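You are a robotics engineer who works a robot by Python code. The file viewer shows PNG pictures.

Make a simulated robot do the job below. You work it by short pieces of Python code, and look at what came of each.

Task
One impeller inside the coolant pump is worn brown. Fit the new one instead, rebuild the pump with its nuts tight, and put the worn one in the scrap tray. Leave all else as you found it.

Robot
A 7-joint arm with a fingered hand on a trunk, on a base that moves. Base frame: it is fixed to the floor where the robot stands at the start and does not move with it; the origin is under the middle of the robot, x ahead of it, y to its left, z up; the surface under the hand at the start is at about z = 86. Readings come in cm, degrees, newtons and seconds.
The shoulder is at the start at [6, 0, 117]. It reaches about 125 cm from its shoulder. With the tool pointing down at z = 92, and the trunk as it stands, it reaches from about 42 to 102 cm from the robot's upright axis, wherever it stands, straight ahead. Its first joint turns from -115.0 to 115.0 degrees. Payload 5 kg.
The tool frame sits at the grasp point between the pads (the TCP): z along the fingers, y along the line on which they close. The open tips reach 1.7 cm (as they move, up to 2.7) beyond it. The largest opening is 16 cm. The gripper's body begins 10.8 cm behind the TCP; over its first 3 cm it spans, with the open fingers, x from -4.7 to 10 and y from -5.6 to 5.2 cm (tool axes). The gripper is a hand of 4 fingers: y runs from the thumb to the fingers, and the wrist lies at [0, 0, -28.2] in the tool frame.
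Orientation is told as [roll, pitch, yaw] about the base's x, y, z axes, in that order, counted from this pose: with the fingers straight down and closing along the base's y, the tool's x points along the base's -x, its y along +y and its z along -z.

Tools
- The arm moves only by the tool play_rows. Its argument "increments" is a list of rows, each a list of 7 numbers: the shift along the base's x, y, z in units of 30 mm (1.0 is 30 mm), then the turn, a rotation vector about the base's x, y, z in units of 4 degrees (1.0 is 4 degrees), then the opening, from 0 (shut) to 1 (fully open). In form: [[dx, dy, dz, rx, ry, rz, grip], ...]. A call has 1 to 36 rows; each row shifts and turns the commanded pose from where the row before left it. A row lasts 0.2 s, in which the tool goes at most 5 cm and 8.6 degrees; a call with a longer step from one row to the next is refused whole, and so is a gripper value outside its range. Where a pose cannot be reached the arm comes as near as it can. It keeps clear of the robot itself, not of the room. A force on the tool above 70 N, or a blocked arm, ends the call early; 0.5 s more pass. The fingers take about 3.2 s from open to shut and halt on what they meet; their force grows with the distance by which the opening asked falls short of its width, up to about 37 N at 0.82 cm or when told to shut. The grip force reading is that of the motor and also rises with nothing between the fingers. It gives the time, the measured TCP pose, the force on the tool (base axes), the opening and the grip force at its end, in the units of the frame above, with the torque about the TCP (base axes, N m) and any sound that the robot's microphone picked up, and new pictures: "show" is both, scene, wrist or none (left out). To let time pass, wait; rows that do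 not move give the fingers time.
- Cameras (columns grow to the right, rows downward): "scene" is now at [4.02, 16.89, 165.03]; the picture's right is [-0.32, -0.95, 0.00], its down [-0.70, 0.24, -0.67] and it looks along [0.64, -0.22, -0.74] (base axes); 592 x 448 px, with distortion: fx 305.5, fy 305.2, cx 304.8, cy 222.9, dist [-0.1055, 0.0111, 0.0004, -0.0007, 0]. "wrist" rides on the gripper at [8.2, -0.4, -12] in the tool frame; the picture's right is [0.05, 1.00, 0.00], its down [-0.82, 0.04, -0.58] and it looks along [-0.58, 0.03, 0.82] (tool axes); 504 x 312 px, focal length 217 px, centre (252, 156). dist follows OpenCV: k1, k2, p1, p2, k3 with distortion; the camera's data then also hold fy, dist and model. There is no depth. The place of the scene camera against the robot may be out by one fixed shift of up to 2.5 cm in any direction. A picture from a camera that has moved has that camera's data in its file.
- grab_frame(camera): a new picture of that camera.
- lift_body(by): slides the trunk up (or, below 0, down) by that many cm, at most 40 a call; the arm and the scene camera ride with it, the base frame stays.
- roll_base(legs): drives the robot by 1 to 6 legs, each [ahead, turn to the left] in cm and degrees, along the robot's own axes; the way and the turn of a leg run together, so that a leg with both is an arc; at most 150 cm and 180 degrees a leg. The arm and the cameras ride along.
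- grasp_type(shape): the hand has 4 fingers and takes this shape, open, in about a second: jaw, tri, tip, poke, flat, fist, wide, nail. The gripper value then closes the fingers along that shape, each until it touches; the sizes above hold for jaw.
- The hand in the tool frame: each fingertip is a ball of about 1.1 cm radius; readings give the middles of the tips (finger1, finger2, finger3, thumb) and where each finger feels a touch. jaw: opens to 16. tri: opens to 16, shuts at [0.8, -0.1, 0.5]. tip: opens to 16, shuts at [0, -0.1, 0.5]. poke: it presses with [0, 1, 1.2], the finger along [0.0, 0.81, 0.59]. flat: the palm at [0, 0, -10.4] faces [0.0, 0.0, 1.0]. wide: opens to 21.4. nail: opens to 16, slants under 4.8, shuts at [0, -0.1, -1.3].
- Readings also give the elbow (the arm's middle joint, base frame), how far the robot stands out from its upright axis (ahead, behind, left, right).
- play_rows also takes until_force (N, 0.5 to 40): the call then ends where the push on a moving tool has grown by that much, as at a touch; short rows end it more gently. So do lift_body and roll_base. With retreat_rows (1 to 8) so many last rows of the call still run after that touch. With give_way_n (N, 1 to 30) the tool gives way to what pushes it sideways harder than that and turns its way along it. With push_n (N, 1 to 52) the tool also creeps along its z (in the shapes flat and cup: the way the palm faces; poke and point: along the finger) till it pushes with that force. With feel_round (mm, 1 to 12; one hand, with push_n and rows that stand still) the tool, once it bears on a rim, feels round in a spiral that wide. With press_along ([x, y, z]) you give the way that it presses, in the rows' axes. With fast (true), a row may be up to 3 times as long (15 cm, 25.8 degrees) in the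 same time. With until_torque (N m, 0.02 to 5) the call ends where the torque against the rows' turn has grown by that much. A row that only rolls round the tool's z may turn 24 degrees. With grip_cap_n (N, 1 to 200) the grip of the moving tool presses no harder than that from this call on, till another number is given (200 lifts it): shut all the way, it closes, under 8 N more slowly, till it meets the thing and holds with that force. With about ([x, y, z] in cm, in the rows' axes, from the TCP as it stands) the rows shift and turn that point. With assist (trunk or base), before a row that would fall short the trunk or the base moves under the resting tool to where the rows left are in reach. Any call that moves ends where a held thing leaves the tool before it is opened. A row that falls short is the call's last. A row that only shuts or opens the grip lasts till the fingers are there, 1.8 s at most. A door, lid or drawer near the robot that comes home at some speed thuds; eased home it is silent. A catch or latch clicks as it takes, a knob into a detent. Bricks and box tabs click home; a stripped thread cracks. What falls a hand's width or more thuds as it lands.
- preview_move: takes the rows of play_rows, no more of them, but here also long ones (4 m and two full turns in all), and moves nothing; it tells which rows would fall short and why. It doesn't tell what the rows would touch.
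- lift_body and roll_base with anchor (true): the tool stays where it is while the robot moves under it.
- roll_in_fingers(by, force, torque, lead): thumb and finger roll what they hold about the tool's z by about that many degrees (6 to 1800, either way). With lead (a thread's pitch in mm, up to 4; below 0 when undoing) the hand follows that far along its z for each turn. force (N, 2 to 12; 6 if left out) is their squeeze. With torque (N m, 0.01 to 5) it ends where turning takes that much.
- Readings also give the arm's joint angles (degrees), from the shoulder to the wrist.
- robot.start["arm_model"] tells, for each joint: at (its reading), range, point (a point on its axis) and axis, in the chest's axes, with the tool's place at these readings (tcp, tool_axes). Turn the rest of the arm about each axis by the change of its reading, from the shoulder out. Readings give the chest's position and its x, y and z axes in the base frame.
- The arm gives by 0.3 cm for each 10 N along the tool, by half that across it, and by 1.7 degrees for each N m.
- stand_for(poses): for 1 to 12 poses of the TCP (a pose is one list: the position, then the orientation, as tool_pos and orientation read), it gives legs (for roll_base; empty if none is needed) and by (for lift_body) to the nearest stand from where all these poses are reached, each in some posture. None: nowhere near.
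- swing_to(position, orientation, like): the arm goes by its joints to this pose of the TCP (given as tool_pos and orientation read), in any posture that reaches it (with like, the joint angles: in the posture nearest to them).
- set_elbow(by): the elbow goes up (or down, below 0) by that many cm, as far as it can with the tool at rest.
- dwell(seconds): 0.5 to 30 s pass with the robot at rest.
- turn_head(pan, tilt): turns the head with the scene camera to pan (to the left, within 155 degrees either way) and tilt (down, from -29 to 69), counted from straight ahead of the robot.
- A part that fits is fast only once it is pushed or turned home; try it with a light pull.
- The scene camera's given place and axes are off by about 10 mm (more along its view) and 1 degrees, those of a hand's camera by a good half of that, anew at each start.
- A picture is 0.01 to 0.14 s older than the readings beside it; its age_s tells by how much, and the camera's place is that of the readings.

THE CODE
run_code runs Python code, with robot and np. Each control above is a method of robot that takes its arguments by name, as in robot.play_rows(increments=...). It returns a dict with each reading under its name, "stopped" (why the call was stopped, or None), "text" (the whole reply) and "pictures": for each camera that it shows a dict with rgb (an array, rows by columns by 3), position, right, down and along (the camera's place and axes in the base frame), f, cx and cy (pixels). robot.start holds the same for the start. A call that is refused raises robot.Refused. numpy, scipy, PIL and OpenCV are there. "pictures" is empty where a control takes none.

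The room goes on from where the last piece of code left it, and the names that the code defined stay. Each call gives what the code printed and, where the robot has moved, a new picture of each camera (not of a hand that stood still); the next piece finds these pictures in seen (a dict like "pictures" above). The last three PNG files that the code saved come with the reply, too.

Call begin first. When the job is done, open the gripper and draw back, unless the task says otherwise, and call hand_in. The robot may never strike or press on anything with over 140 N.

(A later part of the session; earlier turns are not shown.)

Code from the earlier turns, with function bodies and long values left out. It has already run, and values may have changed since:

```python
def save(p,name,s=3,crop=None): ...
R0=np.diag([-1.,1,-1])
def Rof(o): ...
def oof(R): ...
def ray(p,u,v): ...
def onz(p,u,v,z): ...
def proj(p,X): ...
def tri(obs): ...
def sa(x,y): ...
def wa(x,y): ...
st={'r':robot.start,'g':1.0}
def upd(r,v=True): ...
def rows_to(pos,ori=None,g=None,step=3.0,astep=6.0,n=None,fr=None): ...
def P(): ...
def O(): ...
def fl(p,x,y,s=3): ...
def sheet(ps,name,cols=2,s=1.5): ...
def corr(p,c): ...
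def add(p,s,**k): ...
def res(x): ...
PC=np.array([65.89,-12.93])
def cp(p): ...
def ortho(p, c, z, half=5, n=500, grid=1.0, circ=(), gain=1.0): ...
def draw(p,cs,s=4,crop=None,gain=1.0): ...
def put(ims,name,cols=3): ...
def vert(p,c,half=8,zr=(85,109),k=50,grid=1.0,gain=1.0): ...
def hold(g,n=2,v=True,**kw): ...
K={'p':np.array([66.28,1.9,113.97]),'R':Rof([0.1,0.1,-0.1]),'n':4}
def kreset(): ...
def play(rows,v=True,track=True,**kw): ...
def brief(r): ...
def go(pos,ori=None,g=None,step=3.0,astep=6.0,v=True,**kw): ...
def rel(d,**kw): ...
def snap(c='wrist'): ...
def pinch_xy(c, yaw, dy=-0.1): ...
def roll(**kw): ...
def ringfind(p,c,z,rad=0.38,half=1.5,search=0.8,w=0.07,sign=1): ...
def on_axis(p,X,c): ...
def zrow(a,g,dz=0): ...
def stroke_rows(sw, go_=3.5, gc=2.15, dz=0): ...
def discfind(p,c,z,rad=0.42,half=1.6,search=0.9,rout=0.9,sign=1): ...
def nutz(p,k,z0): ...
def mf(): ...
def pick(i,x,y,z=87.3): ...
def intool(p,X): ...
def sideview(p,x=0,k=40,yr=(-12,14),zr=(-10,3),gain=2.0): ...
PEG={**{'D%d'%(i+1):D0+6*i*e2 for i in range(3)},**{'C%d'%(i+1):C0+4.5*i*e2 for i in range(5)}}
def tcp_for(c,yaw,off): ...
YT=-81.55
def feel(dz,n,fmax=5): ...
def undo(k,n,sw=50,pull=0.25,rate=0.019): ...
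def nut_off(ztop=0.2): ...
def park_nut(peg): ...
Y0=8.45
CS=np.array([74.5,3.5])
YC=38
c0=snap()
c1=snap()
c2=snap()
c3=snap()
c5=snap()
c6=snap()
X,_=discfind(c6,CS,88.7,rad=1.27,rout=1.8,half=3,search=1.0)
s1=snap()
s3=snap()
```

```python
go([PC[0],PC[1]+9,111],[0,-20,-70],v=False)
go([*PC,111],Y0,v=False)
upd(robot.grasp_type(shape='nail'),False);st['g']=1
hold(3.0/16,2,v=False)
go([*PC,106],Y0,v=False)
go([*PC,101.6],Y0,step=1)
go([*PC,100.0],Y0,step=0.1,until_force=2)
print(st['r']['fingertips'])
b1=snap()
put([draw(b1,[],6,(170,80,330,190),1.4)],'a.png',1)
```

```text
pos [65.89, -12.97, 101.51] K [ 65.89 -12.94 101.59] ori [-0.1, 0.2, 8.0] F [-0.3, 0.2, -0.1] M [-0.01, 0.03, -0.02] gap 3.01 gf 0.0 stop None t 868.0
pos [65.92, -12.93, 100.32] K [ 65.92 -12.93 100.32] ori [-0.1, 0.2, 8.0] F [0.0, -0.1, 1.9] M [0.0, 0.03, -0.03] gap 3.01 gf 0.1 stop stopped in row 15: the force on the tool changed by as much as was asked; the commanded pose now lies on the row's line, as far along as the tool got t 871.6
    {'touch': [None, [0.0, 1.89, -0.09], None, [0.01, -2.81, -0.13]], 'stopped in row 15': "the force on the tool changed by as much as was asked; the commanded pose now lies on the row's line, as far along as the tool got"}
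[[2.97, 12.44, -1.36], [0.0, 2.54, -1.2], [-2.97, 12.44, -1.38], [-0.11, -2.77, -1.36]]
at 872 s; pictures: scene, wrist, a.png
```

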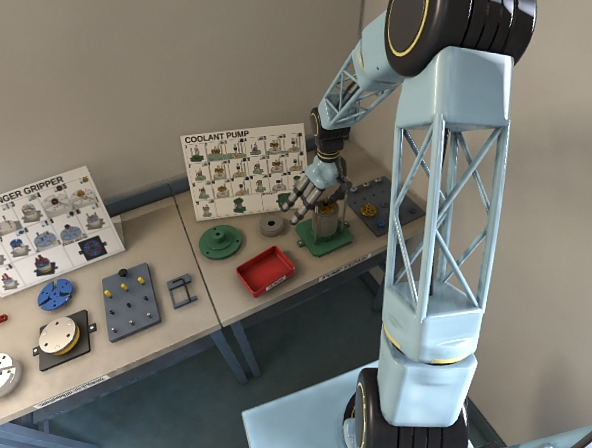

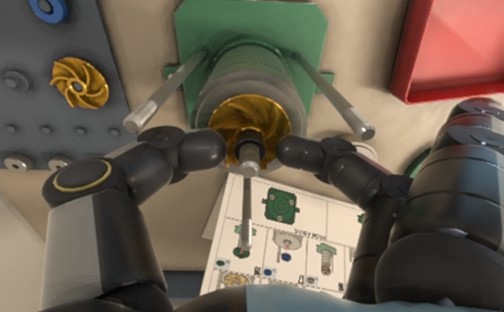

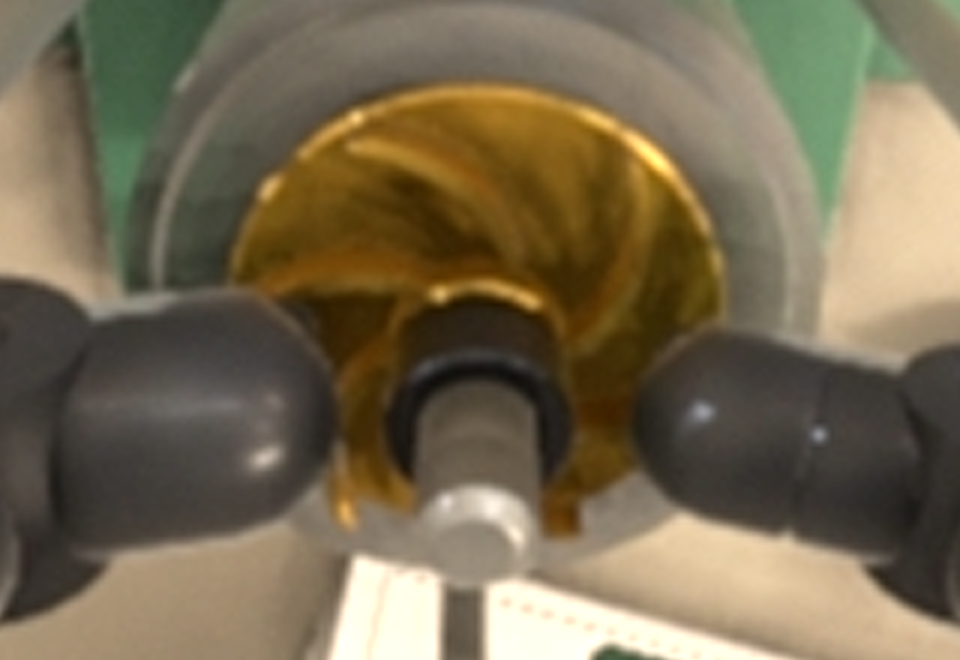

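```python
rel([0,0,0.08],track=False,v=False)
hold(0.9/16,3,grip_cap_n=9)
print(st['r']['fingertips'])
b2=snap()
feel(0.25,4,5)
b3=snap()
put([draw(b2,[],5,(180,90,320,200),1.6),draw(b3,[],5,(180,90,320,200),1.6)],'a.png',2)
```

```text
pos [65.86, -12.86, 100.4] K [ 65.92 -12.93 100.4 ] ori [-0.1, 0.2, 8.0] F [0.0, -0.1, 0.7] M [-0.03, 0.05, 0.0] gap 1.6 gf 8.4 stop None t 874.0
    {'mean force': [0.23, -0.14, -0.12], 'touch': [None, [-0.13, 0.88, -1.34], None, [-0.16, -1.04, -1.47]]}
[[3.04, 10.13, 0.29], [-0.07, 1.76, -1.19], [-3.04, 10.77, -0.13], [-0.05, -2.08, -1.52]]
100.65 [65.78, -12.82, 100.62] [-0.63  0.16 -0.03] gap 1.6 8.5 [None, [-0.11, 0.88, -1.28], None, [-0.05, -1.17, -1.43]] 
100.9 [65.86, -12.83, 100.83] [-0.85  0.01 -0.17] gap 1.6 9.1 [None, [-0.05, 0.92, -1.16], None, [-0.07, -1.08, -1.46]] 
101.15 [65.82, -13.0, 101.12] [-0.59  0.28  0.  ] gap 1.58 8.8 [None, [-0.03, 0.97, -1.25], None, [-0.17, -1.12, -1.49]] 
101.4 [65.79, -12.77, 101.34] [-0.48  0.12 -0.28] gap 1.57 9.1 [None, [-0.16, 0.89, -1.18], None, [-0.05, -1.16, -1.41]]
at 878 s; pictures: scene, wrist, a.png
```

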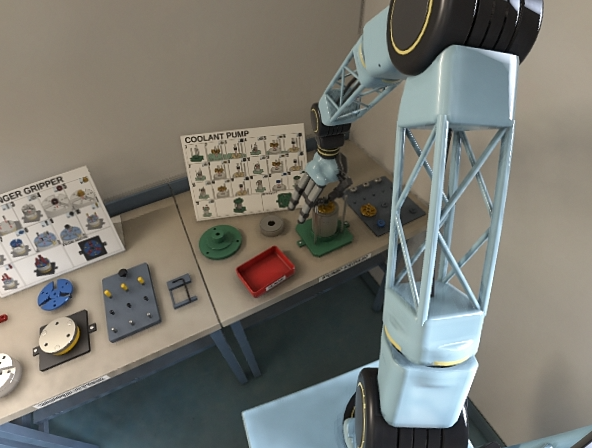

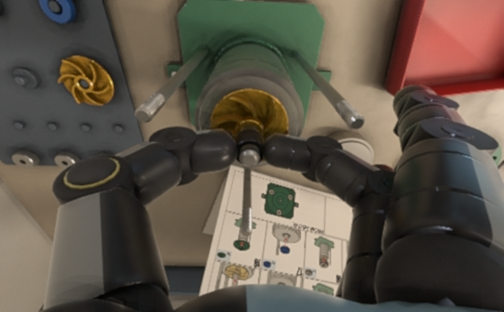

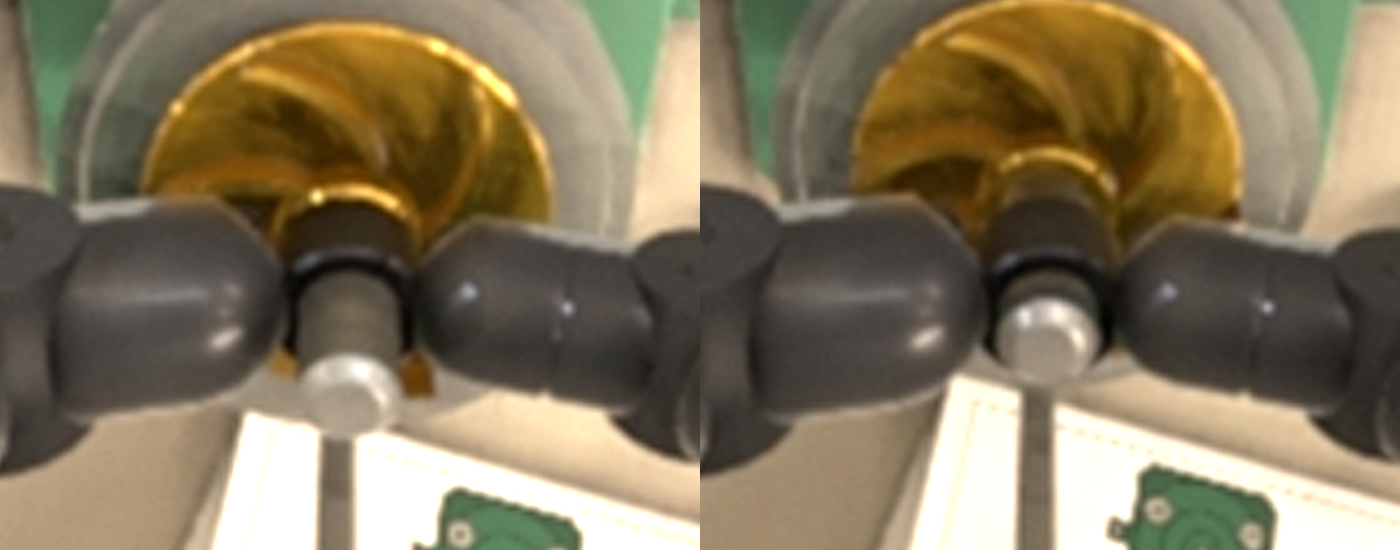

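```python
rel([0,0,3.2],step=0.3,until_force=4,track=False)
b4=snap()
rel([0,0,3.5],step=1,v=False)
go([78,-24,108],-50,step=2,astep=4,v=False)
go([79,-24,92],-70,step=2,astep=4)
print(st['r']['fingertips'])
b5=snap()
put([draw(b4,[],5,(180,90,320,200),1.6),draw(b5,[],5,(180,90,320,200),1.6)],'a.png',2)
```

```text
pos [65.84, -12.79, 104.63] K [ 65.92 -12.93 104.6 ] ori [-0.1, 0.1, 8.1] F [0.8, -1.0, -0.5] M [0.02, 0.0, 0.0] gap 1.48 gf 9.5 stop None t 880.3
    {'touch': [None, [-0.07, 0.8, -1.24], None, [-0.14, -1.16, -1.43]]}
pos [78.93, -24.03, 92.04] K [ 78.98 -24.01  92.01] ori [0.1, -0.1, -69.9] F [-0.4, -0.6, 0.8] M [-0.02, 0.02, 0.0] gap 1.48 gf 9.0 stop None t 887.3
    {'touch': [None, [-0.11, 0.84, -1.24], None, [-0.13, -1.21, -1.41]]}
[[2.98, 9.9, 0.39], [-0.01, 1.59, -1.17], [-3.0, 9.94, 0.3], [0.03, -2.19, -1.37]]
at 887 s; pictures: scene, wrist, a.png
```

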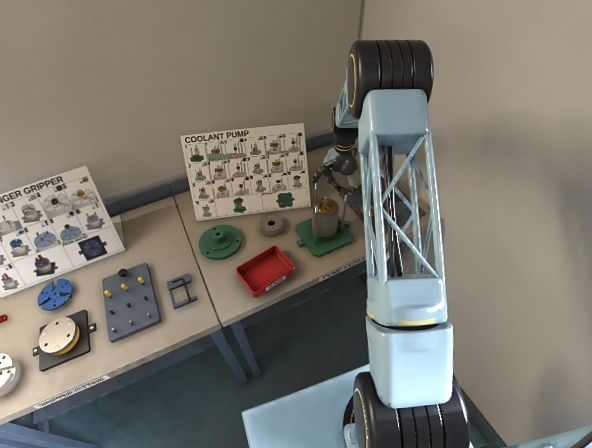

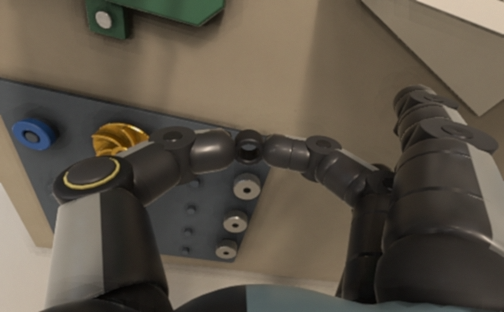

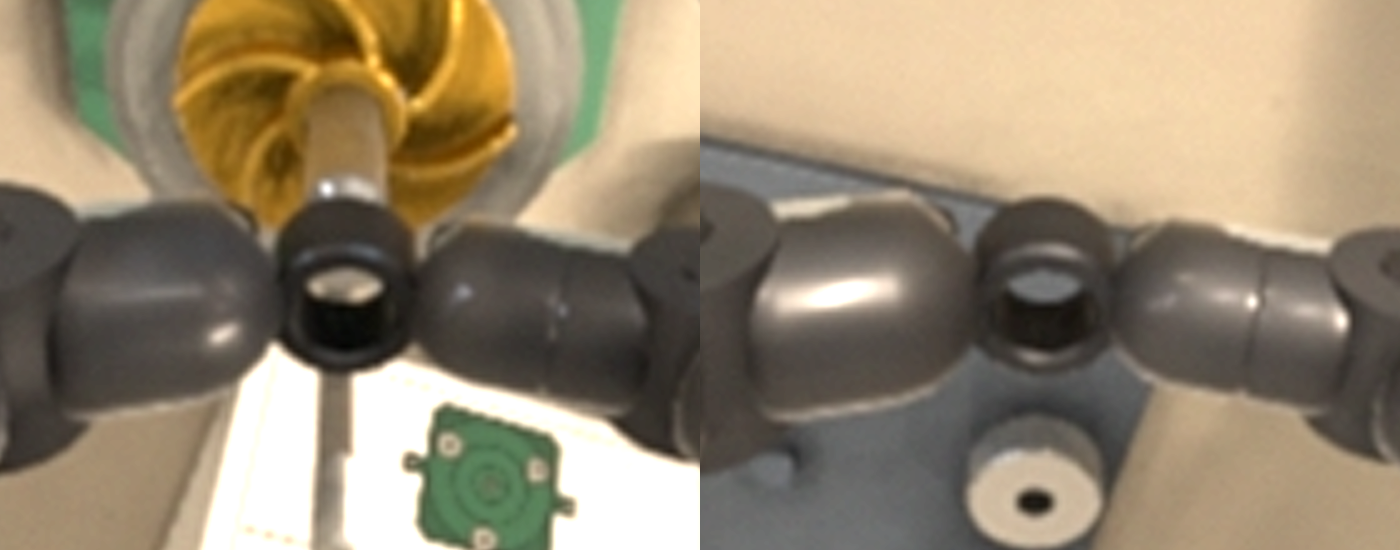

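```python
go([80,-24.3,88.6],YT,step=1,until_force=3)
for i in range(9):
    r=play([zrow(0,st['g'],-0.2)]+[zrow(0,st['g'])]*3,v=False,track=False)
    print(round(K['p'][2],2),r['tool_pos'][2],mf(),r['finger_gap'],r['fingertips'][0],r['fingertips'][2],r.get('touch'))
    if mf()[2]>7: break
```

```text
pos [79.88, -24.29, 88.51] K [ 79.98 -24.3   88.58] ori [0.0, 0.1, -81.4] F [-0.1, 0.8, -0.4] M [0.02, 0.0, -0.03] gap 1.48 gf 9.3 stop None t 889.2
    {'touch': [None, [-0.09, 0.78, -1.2], None, [-0.06, -1.21, -1.42]]}
88.38 88.39 [-0.21 -0.48 -0.43] 1.48 [2.98, 9.9, 0.39] [-3.0, 9.94, 0.3] [None, [-0.14, 0.72, -1.21], None, [0.0, -1.24, -1.4]]
88.18 88.19 [-0.32  0.19 -0.06] 1.48 [2.98, 9.9, 0.39] [-3.0, 9.94, 0.3] [None, [-0.07, 0.85, -1.19], None, [-0.03, -1.26, -1.35]]
87.98 87.98 [-0.06  0.35 -0.23] 1.48 [2.98, 9.9, 0.39] [-3.0, 9.94, 0.3] [None, [-0.14, 0.79, -1.15], None, [-0.1, -1.25, -1.38]]
87.78 87.78 [-0.36 -0.09 -0.41] 1.48 [2.98, 9.9, 0.39] [-3.0, 9.94, 0.3] [None, [-0.12, 0.81, -1.21], None, [-0.15, -1.18, -1.43]]
87.58 87.52 [ 0.28  0.12 -0.19] 1.48 [2.98, 9.9, 0.39] [-3.0, 9.94, 0.3] [None, [-0.05, 0.76, -1.26], None, [-0.15, -1.19, -1.45]]
87.38 87.47 [-0.2   0.25 -0.12] 1.48 [2.98, 9.9, 0.39] [-3.0, 9.94, 0.3] [None, [-0.01, 0.76, -1.19], None, [-0.1, -1.22, -1.47]]
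87.18 87.37 [-0.26 -0.04  0.17] 1.48 [2.98, 9.9, 0.39] [-3.0, 9.94, 0.3] [[3.04, 9.87, 1.31], [-0.09, 0.81, -1.12], None, [-0.15, -1.17, -1.42]]
86.98 87.16 [-0.93  0.22  2.3 ] 1.48 [2.98, 9.9, 0.39] [-3.0, 9.94, 0.3] [[2.97, 9.91, 1.25], [-0.12, 0.75, -1.18], [-3.06, 9.98, 1.27], [-0.08, -1.16, -1.44]]
86.78 87.06 [-2.15  0.22  4.9 ] 1.48 [2.95, 10.02, 0.32] [-3.0, 9.94, 0.3] [[3.07, 9.97, 1.25], [-0.09, 0.81, -1.25], [-2.99, 9.99, 1.14], [-0.14, -1.15, -1.42]]
at 897 s; pictures: scene, wrist
```

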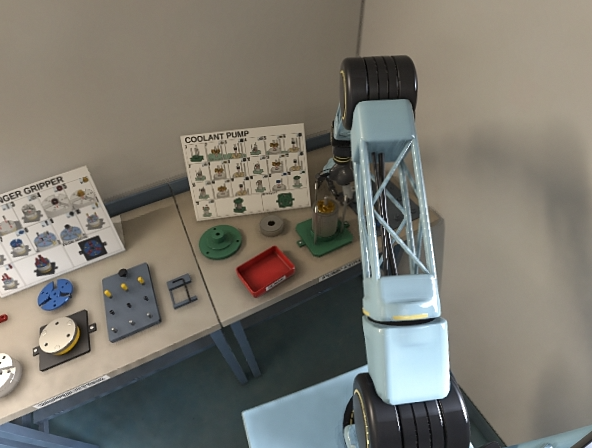

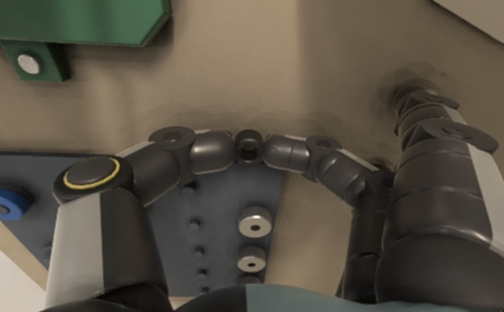

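```python
rel([0,0,5],step=1,v=False)
def tcp3(X,ori,off):
    return np.array(X,float)-Rof(ori)@np.array(off,float)
def inhand(p,z,circ,half=2.5,gain=1.6,c=(0,0),n=500):
    # plan view in the tool's frame at tool height z; up = -x (away from the camera), left = +y
    q=dict(p);R=p['R'];T_=R0@R.T
    q['position']=T_@(p['position']-p['t']);q['right']=T_@p['right'];q['down']=T_@p['down'];q['along']=T_@p['along']
    return ortho(q,[-c[0],c[1]],-z,half,n,circ=circ,gain=gain)
oS=[3,0,-22]
go(tcp3([*PEG['C1'],90.5],oS,(-0.08,-0.22,-0.15)),oS,step=1.5,astep=5)
b6=snap()
put([inhand(b6,-1.45,[0.93,0.62],c=(-0.08,-0.22)),inhand(b6,-0.15,[0.93,0.62],c=(-0.08,-0.22)),ortho(b6,PEG['C1'],87.3,2.5,circ=[0.47],gain=2)],'a.png',3)
```

```text
pos [76.18, -29.34, 90.23] K [ 76.05 -29.33  90.34] ori [3.1, -0.2, -21.9] F [0.2, -0.3, -1.2] M [-0.01, -0.03, 0.01] gap 1.48 gf 9.0 stop None t 901.8
    {'touch': [None, [-0.06, 0.82, -1.27], None, [-0.15, -1.26, -1.44]]}
at 902 s; pictures: scene, wrist, a.png
```

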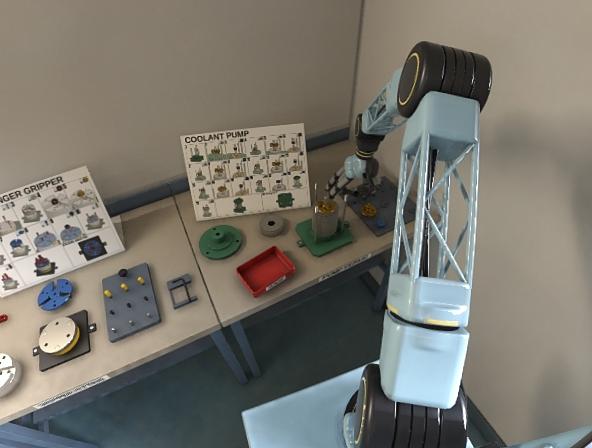

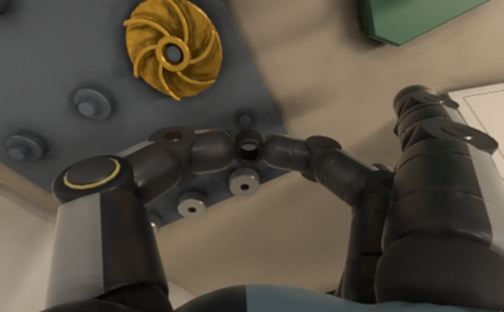

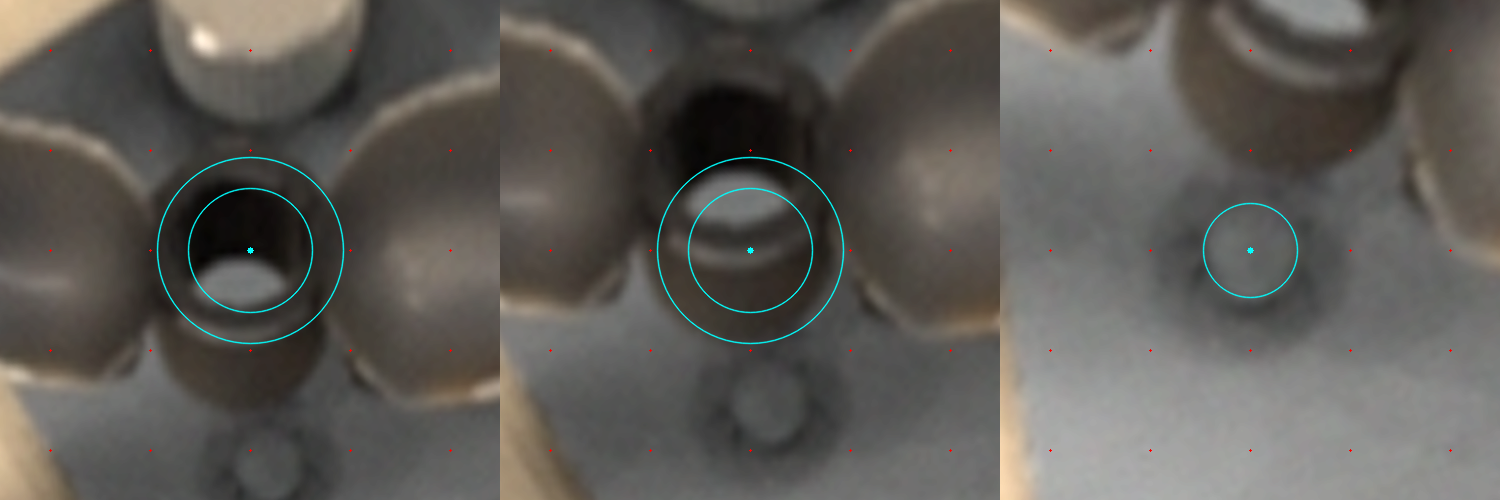

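```python
off=(-0.12,-0.12,-0.15)
go(tcp3([*PEG['C1'],88.3],oS,off),oS,step=0.5,until_force=2.5)
b7=snap()
go(tcp3([*PEG['C1'],86.75],oS,off),oS,step=0.1,until_force=2.5)
b8=snap()
put([draw(b7,[],5,(150,70,330,200),1.8),draw(b8,[],5,(150,70,330,200),1.8)],'a.png',2)
```

```text
pos [75.83, -29.32, 88.07] K [ 75.93 -29.39  88.14] ori [3.2, -0.1, -22.1] F [-0.4, -0.2, 0.5] M [-0.01, -0.02, 0.04] gap 1.48 gf 8.9 stop None t 903.3
    {'touch': [None, [-0.02, 0.77, -1.14], None, [-0.1, -1.19, -1.42]]}
pos [75.9, -29.34, 86.72] K [ 75.94 -29.39  86.63] ori [3.4, -0.1, -22.1] F [0.4, 0.9, 1.0] M [0.1, -0.03, -0.01] gap 1.52 gf 6.7 stop None t 907.1
    {'touch': [[3.0, 9.76, 1.26], [-0.15, 0.9, -1.2], [-3.03, 9.62, 1.31], [-0.07, -1.13, -1.43]]}
at 907 s; pictures: scene, wrist, a.png
```

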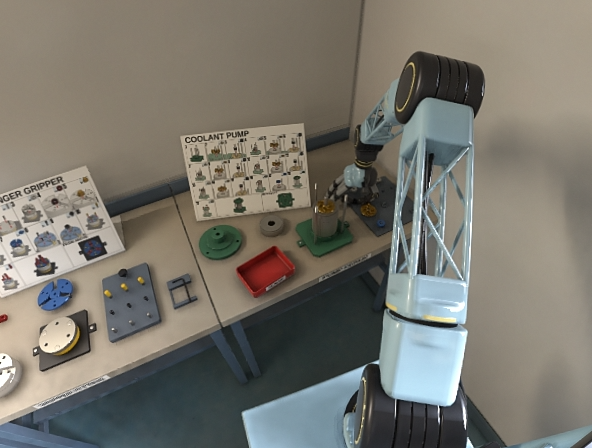

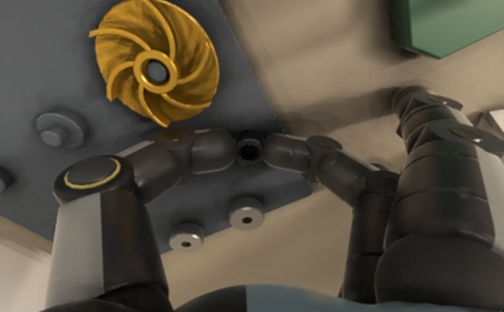

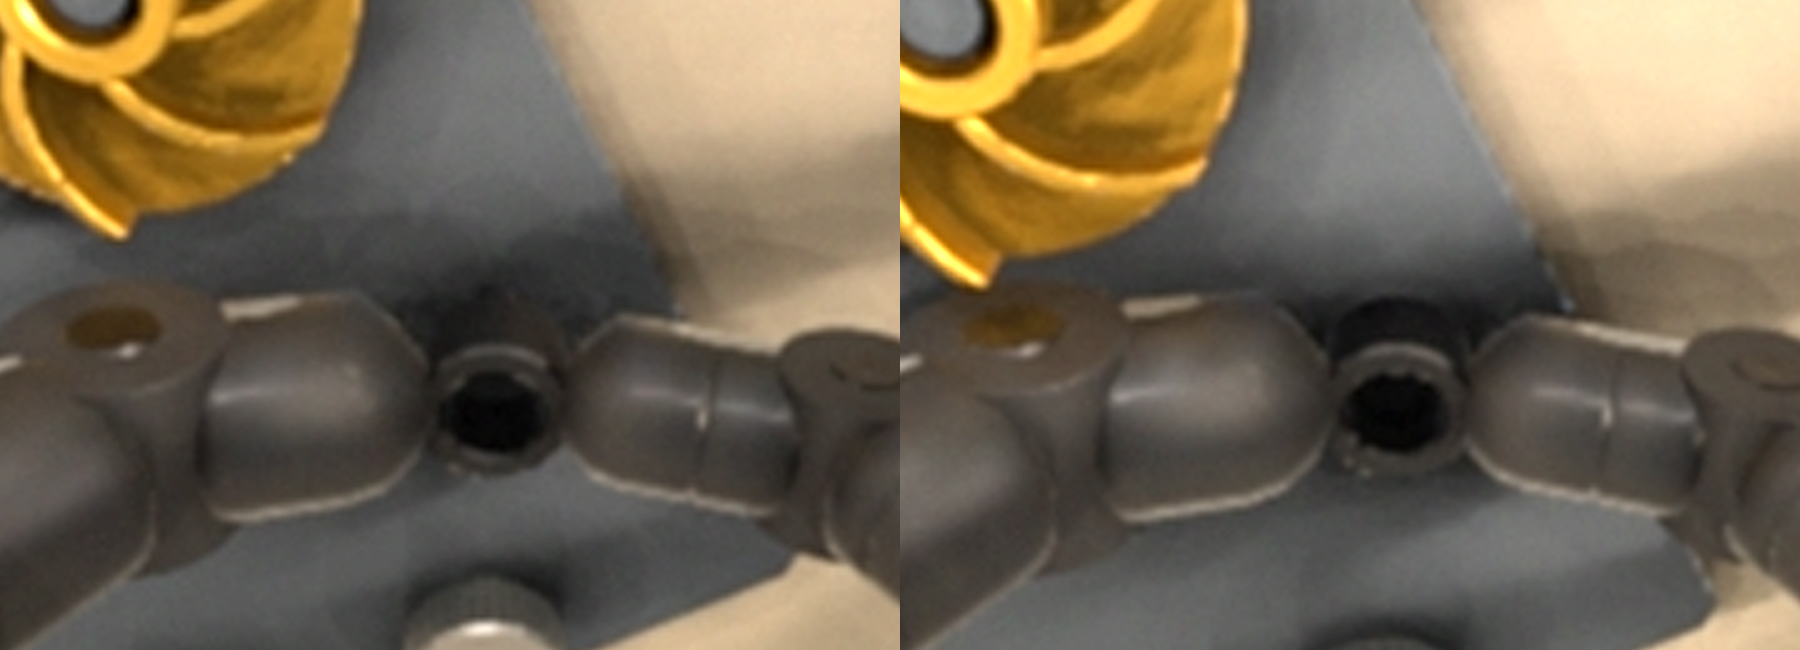

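```python
hold(2.7/16,2)
rel([0,0,3],step=0.6,v=False);b9=snap()
go([*K['p'][:2],111],Y0,v=False)
for gp in [4.4,4.7,4.9,5.3,5.8,6.5]:
    hold(gp/16,2,v=False);print(gp,st['r']['finger_gap'],st['r']['fingertips'][1],st['r']['fingertips'][3])
upd(robot.grasp_type(shape='tip'),False);st['g']=1
hold(6.3/16,2,v=False);print(st['r']['fingertips'])
cI=tcp_for(PC,Y0,(0,-0.12))
go([*cI,109],Y0,v=False)
go([*cI,102.3],Y0,step=1)
go([*cI,100.5],Y0,step=0.1,until_force=2.5)
i1=snap()
put([draw(b9,[],5,(170,60,330,190),1.8),draw(i1,[],5,(170,60,330,190),1.4)],'a.png',2)
```

```text
pos [75.86, -29.36, 86.62] K [ 75.94 -29.39  86.63] ori [3.3, -0.1, -22.1] F [-0.5, 0.3, 1.8] M [0.13, -0.1, 0.01] gap 2.56 gf 0.0 stop None t 908.4
    {'mean force': [0.04, 0.09, 1.0], 'touch': [[3.03, 9.81, 1.26], None, [-3.03, 9.7, 1.26], None]}
4.4 4.02 [0.04, 3.19, -1.06] [-0.01, -3.39, -1.39]
4.7 4.89 [-0.01, 3.47, -1.09] [0.05, -3.63, -1.37]
4.9 4.89 [-0.05, 3.5, -1.16] [-0.01, -3.68, -1.33]
5.3 5.21 [-0.01, 3.72, -0.81] [0.01, -3.93, -0.92]
5.8 5.74 [-0.01, 4.05, -0.47] [-0.06, -4.13, -0.62]
6.5 6.36 [0.03, 4.34, 0.12] [0.02, -4.56, -0.08]
[[2.95, 12.44, -1.48], [0.01, 4.03, 0.6], [-2.99, 12.29, -1.33], [-0.03, -4.54, 0.4]]
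pos [65.93, -12.86, 102.26] K [ 65.88 -12.82 102.29] ori [-0.1, 0.3, 8.8] F [-0.4, 0.0, 0.9] M [0.0, 0.01, 0.01] gap 6.32 gf 0.1 stop None t 924.7
pos [65.97, -12.91, 100.77] K [ 65.97 -12.91 100.77] ori [-0.1, 0.2, 8.7] F [0.3, 0.8, 1.1] M [-0.03, -0.03, -0.02] gap 6.41 gf 0.0 stop stopped in row 18: the force on the tool changed by as much as was asked; the commanded pose now lies on the row's line, as far along as the tool got t 929.0
    {'touch': [None, None, None, [-0.01, -3.75, 1.39]], 'stopped in row 18': "the force on the tool changed by as much as was asked; the commanded pose now lies on the row's line, as far along as the tool got"}
at 929 s; pictures: scene, wrist, a.png
```

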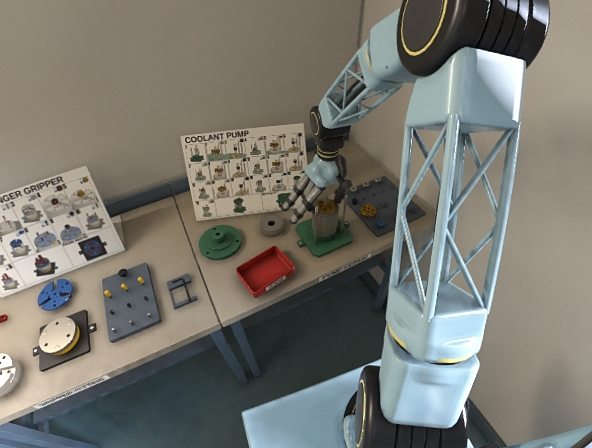

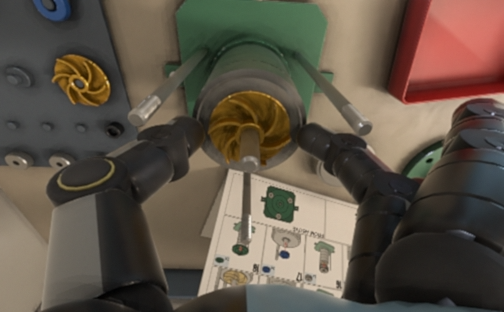

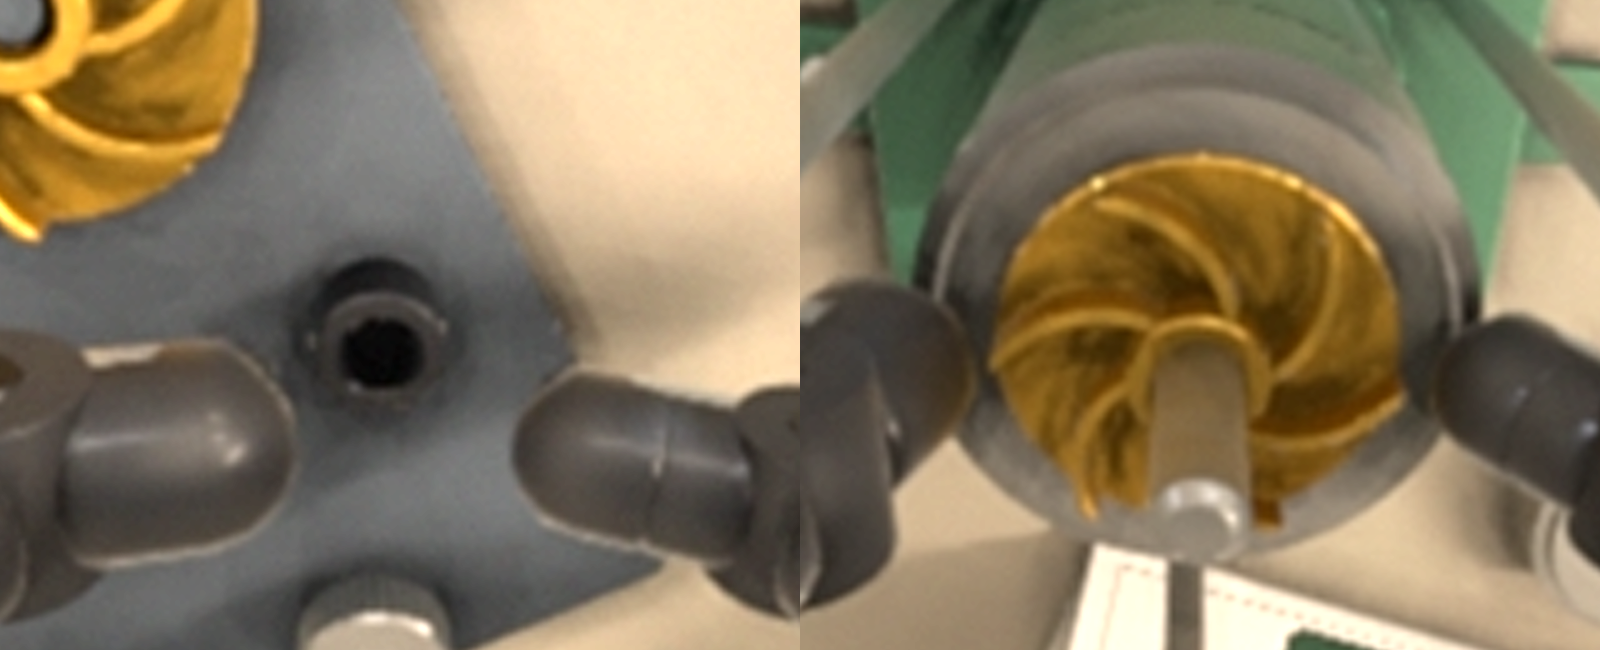

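```python
rel([-0.05,0.05,0.3],track=False,v=False)
hold(4.6/16,3,grip_cap_n=10)
print(st['r']['fingertips'])
i2=snap()
feel(0.2,4,5)
i3=snap()
put([draw(i2,[],5,(170,60,330,190),1.4),draw(i3,[],5,(170,60,330,190),1.4)],'a.png',2)
```

```text
pos [65.83, -12.79, 101.1] K [ 65.92 -12.86 101.07] ori [0.0, 0.2, 8.8] F [0.5, 0.4, 1.8] M [0.03, 0.01, 0.01] gap 4.91 gf 4.5 stop None t 931.2
    {'mean force': [-0.09, 0.1, 0.91], 'touch': [None, [-0.05, 3.13, 1.38], None, [-0.08, -3.01, 0.69]]}
[[3.01, 10.64, -0.15], [0.02, 3.51, 0.65], [-2.97, 11.22, -0.39], [0.0, -3.75, 0.36]]
101.27 [65.92, -12.88, 101.26] [-0.31  0.09  1.16] gap 4.75 5.6 [None, [0.0, 2.73, 0.77], None, [0.05, -3.08, 0.99]] 
101.47 [65.88, -12.85, 101.64] [-0.47  0.17  3.21] gap 4.34 1.1 [None, [-0.05, 2.71, 1.11], None, [-0.01, -3.08, 1.18]] 
101.67 [65.87, -12.84, 101.69] [-0.4  -0.1   2.19] gap 4.44 0.9 [None, [0.03, 2.54, 1.23], None, [-0.12, -3.11, 1.2]] 
101.87 [65.81, -12.76, 101.88] [-0.06 -0.31  0.08] gap 4.52 0.9 None
at 936 s; pictures: scene, wrist, a.png
```

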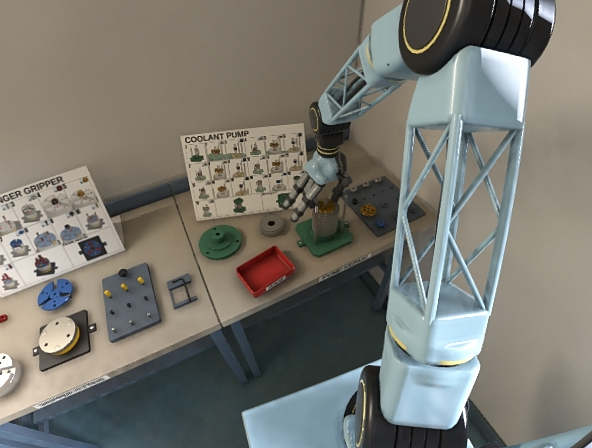

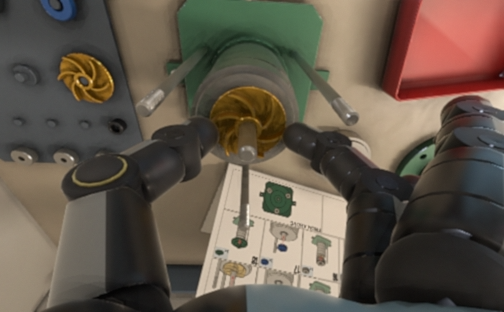

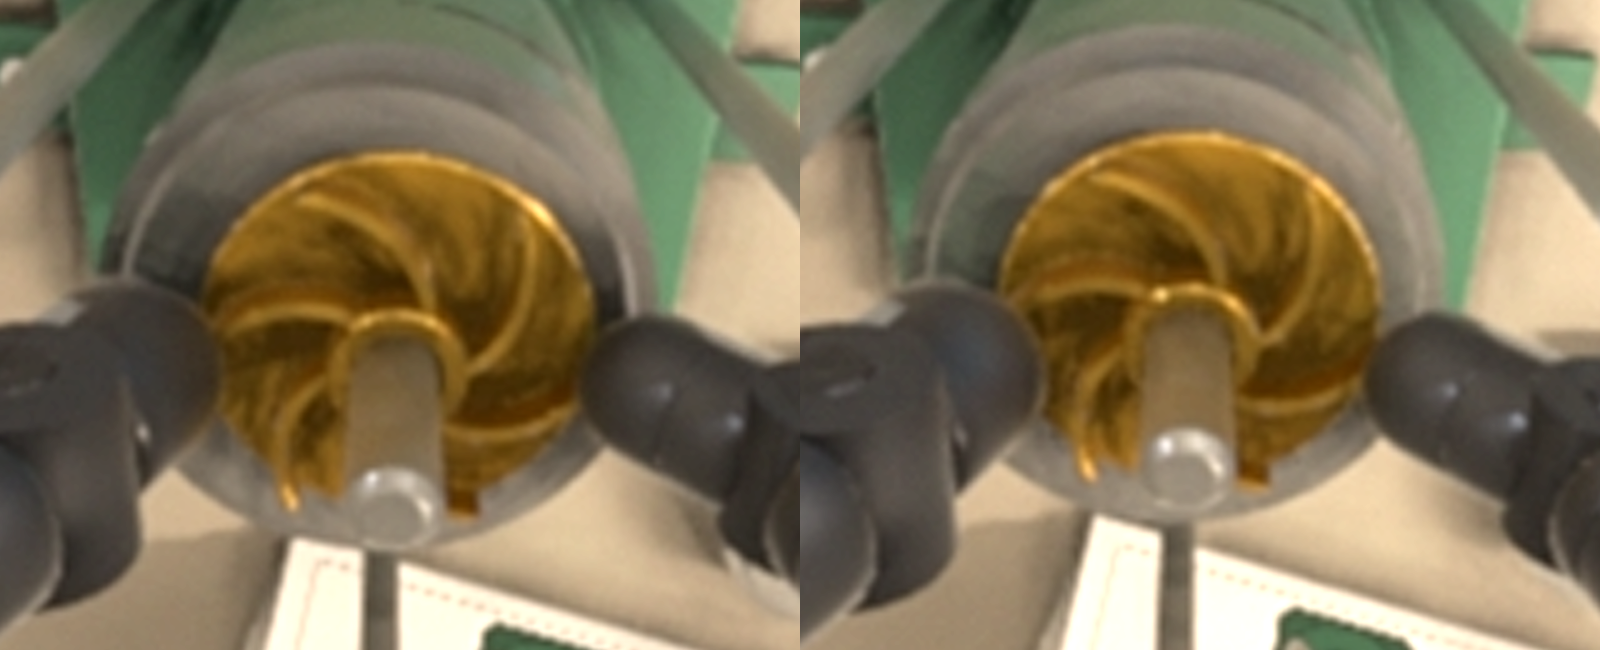

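```python
hold(6.3/16,1,v=False)
go([*PC,110],Y0,v=False)
upd(robot.grasp_type(shape='nail'),False);st['g']=1
hold(6.0/16,2,v=False);print(st['r']['fingertips'])
cI=tcp_for(PC,Y0,(0,-0.1))
go([*cI,105],Y0,v=False)
go([*cI,101.3],Y0,step=0.7)
go([*cI,99.3],Y0,step=0.1,until_force=2)
i1=snap()
def show():
    r=st['r'];print('  z',r['tool_pos'][2],'K',round(K['p'][2],2),'F',mf(),'gap',r['finger_gap'],'gf',r['grip_force'],r['fingertips'][1],r['fingertips'][3],'T',r.get('touch'),r.get('sound',''))
hold(5.6/16,3,v=False,grip_cap_n=10);show()
rel([0,0,-0.6],step=0.1,until_force=1.5,v=False);show()
hold(5.2/16,3,v=False);show()
i2=snap()
put([draw(i1,[],5,(160,60,340,200),1.4),draw(i2,[],5,(160,60,340,200),1.4)],'a.png',2)
```

```text
[[2.99, 12.22, -1.19], [-0.03, 3.95, -0.31], [-3.04, 12.32, -1.27], [-0.02, -4.3, -0.4]]
pos [65.99, -12.96, 101.24] K [ 65.9  -12.86 101.28] ori [-0.3, -0.3, 8.1] F [-0.1, 0.0, 0.6] M [-0.01, -0.02, -0.02] gap 6.0 gf 0.0 stop None t 944.3
pos [65.95, -12.87, 100.07] K [ 65.95 -12.87 100.07] ori [-0.4, -0.2, 8.2] F [-0.5, 0.5, 1.3] M [-0.03, -0.01, 0.0] gap 6.0 gf 0.0 stop stopped in row 13: the force on the tool changed by as much as was asked; the commanded pose now lies on the row's line, as far along as the tool got t 947.4
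    {'touch': [None, None, None, [-0.1, -4.05, 0.73]], 'stopped in row 13': "the force on the tool changed by as much as was asked; the commanded pose now lies on the row's line, as far along as the tool got"}
  z 100.27 K 100.07 F [ 0.1  -0.8   1.35] gap 5.85 gf 9.8 [-0.04, 3.73, -0.37] [0.0, -4.23, -0.6] T [None, [0.12, 3.34, 0.76], None, [-0.09, -4.05, 0.88]] 
  z 100.31 K 100.31 F [ 0.2 -0.3  1.8] gap 5.83 gf 10.5 [-0.06, 3.76, -0.43] [-0.03, -4.12, -0.61] T [None, [0.07, 3.44, 0.73], None, [-0.03, -3.93, 0.87]] 
  z 100.03 K 100.31 F [ 0.09 -0.78  1.43] gap 5.43 gf 5.4 [-0.06, 3.34, -0.74] [0.05, -3.85, -0.87] T [None, [0.05, 2.68, -0.34], None, [0.01, -3.02, -0.2]]
at 951 s; pictures: scene, wrist, a.png
```

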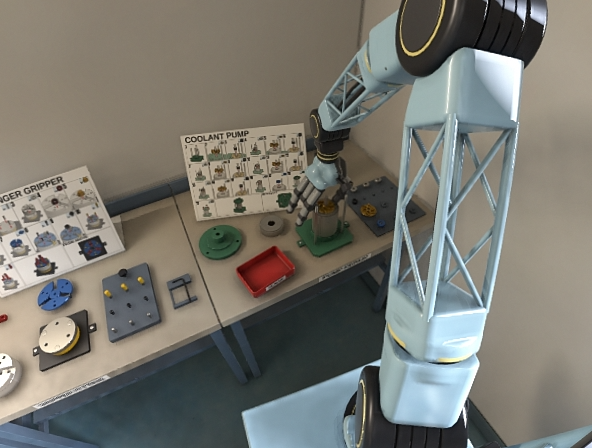

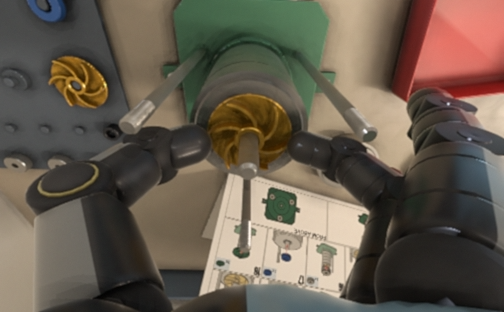

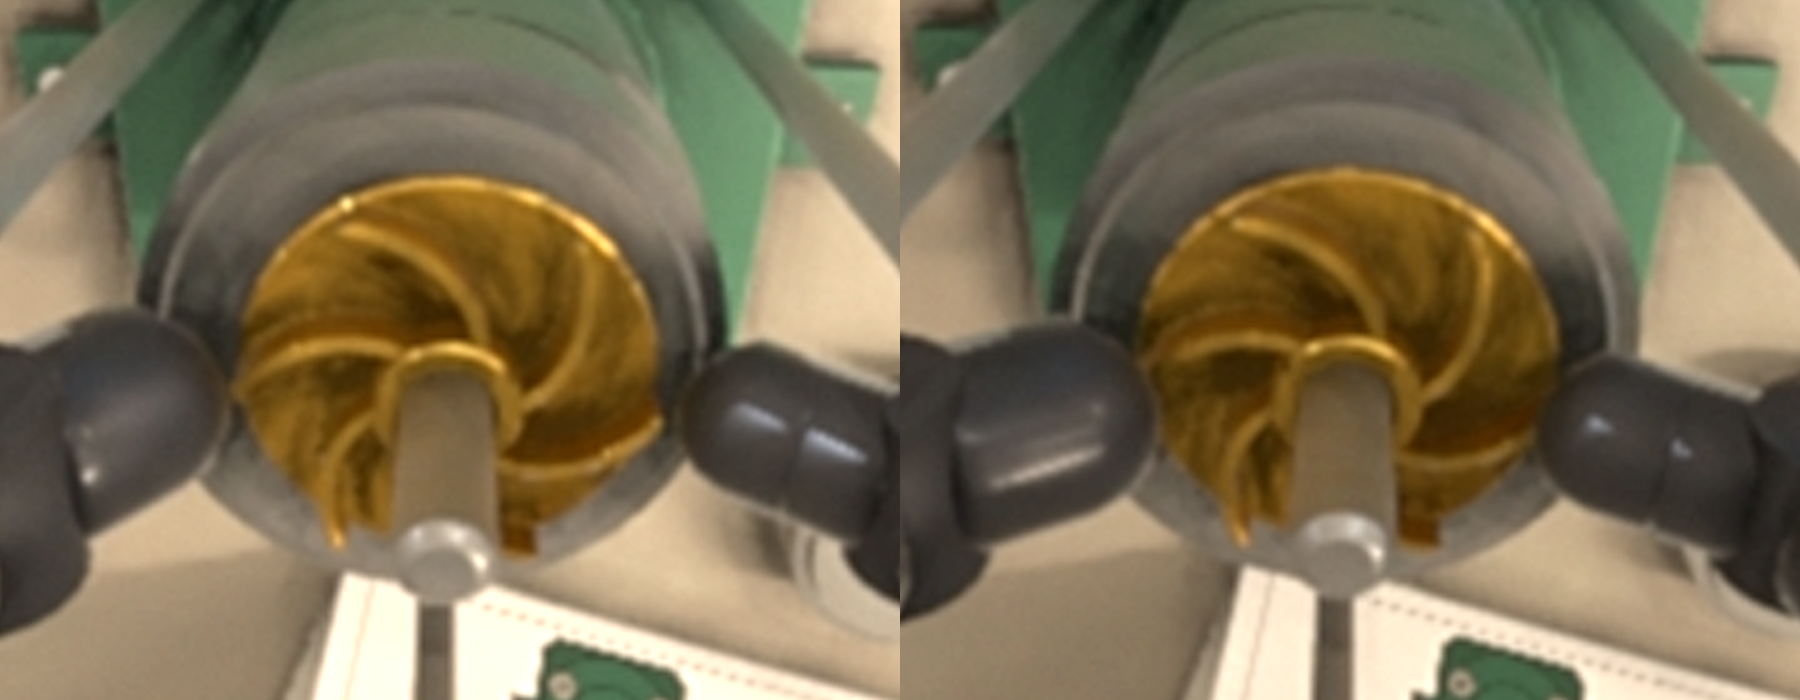

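```python
hold(6.1/16,2,v=False)
go([*cI,100.45],Y0,v=False)
hold(5.6/16,2,v=False);show()
rel([0,0,-1.2],step=0.1,until_force=2.5,v=False);show()
play([zrow(0,5.4/16,-0.12),zrow(0,5.2/16,-0.12),zrow(0,5.0/16,-0.12)]+[zrow(0,5.0/16)]*3,v=False,track=False,grip_cap_n=10);show()
hold(4.4/16,3,v=False);show()
i2=snap()
for i in range(4):
    play([zrow(0,st['g'],0.2)]+[zrow(0,st['g'])]*3,v=False,track=False);show()
i3=snap()
put([draw(i2,[],5,(160,60,340,200),1.4),draw(i3,[],5,(160,60,340,200),1.4)],'a.png',2)
```

```text
z 100.32 K 100.45 F [ 0.19 -1.5   2.48] gap 5.6 gf 0.0 [-0.08, 3.89, -0.67] [0.02, -4.08, -0.82] T [None, None, None, [-0.19, -3.18, 0.01]] 
  z 100.12 K 100.12 F [-0.5 -0.9  0.3] gap 5.59 gf 0.1 [-0.08, 3.89, -0.67] [0.02, -4.08, -0.82] T [None, None, None, [-0.22, -3.15, -0.07]] 
  z 99.98 K 99.76 F [-0.29 -1.17  5.02] gap 5.42 gf 4.3 [0.01, 3.53, -0.71] [0.0, -3.98, -0.84] T [None, [0.11, 2.77, -0.38], None, [-0.25, -3.26, -0.02]] 
  z 99.98 K 99.76 F [-0.01 -0.9   4.65] gap 5.42 gf 5.6 [0.01, 3.53, -0.71] [0.0, -3.98, -0.84] T [None, [0.05, 2.74, -0.46], None, [-0.2, -3.3, 0.03]] 
  z 100.02 K 99.96 F [ 0.99 -1.07  1.79] gap 5.42 gf 5.4 [0.01, 3.53, -0.71] [0.0, -3.98, -0.84] T [None, [0.09, 2.79, -0.3], None, [-0.22, -3.07, -0.23]] 
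  z 100.22 K 100.16 F [ 0.27 -1.46  0.99] gap 5.23 gf 4.7 [0.02, 3.26, -0.92] [0.0, -3.85, -1.12] T [None, [0.09, 2.67, -0.22], None, [-0.07, -2.95, -0.32]] 
  z 100.34 K 100.36 F [ 0.08 -1.17 -0.7 ] gap 5.03 gf 9.9 [0.0, 3.33, -1.0] [0.02, -3.72, -1.24] T [None, [0.38, 2.71, -0.03], None, [-0.54, -3.05, 0.07]] 
  z 100.61 K 100.56 F [-0.08 -0.72 -0.53] gap 5.03 gf 9.7 [0.0, 3.33, -1.0] [0.02, -3.72, -1.24] T [None, [0.37, 2.68, 0.0], None, [-0.46, -2.99, 0.09]]
at 962 s; pictures: scene, wrist, a.png
```

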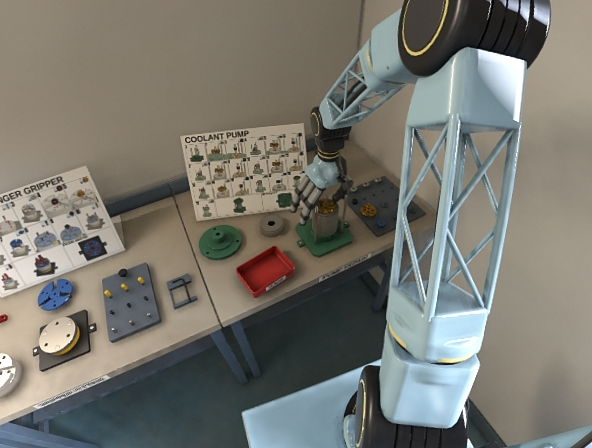

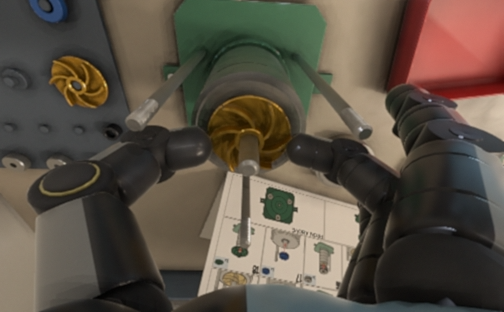

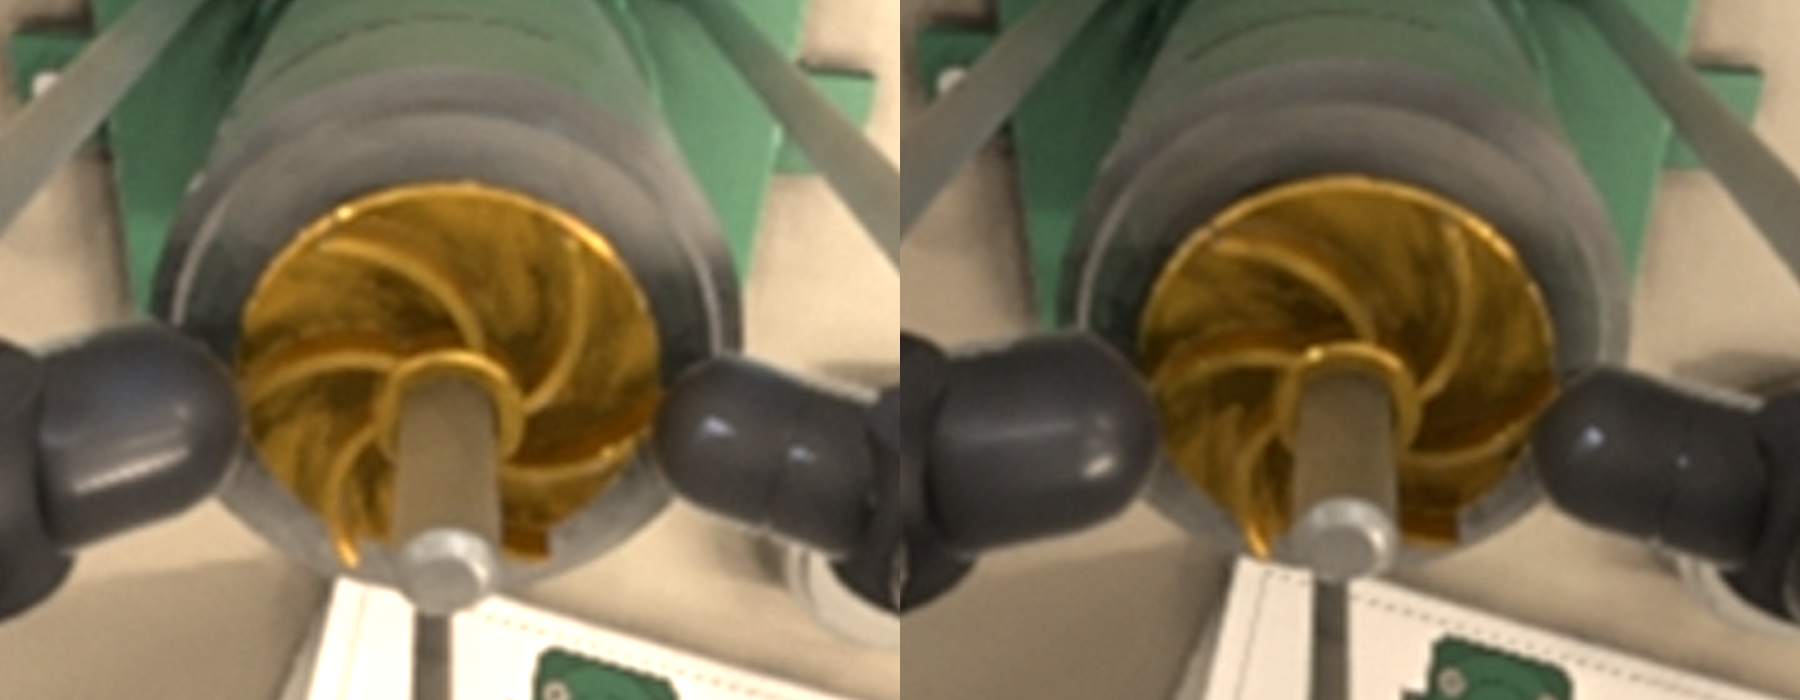

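```python
rel([0,0,1.0],step=0.2,until_force=4,track=False,v=False);show()
i4=snap()
g=st['g']
play([zrow(0,g,0.4),zrow(0,g,-0.4)]*6+[zrow(0,g)]*20,track=False,v=False);show()
i5=snap()
put([draw(i4,[],5,(160,60,340,200),1.4),draw(i5,[],5,(160,60,340,200),1.4)],'a.png',2)
put([inhand(i5,-0.2,[2.8],4,1.3,c=(0,-0.15)),inhand(i5,0.6,[2.8],4,1.3,c=(0,-0.15))],'b.png',2)
```

```text
z 101.47 K 101.56 F [ 0.8 -3.6 -1.5] gap 4.49 gf 6.9 [0.03, 3.25, -1.01] [0.02, -3.72, -1.24] T [None, [0.63, 2.69, 0.01], None, [-0.6, -2.99, 0.11]] 
  z 101.88 K 101.88 F [ 0.2 -0.9  0.4] gap 4.18 gf 0.0 [0.06, 3.2, -1.18] [0.01, -3.5, -1.4] T None
at 965 s; pictures: scene, wrist, a.png, b.png
```

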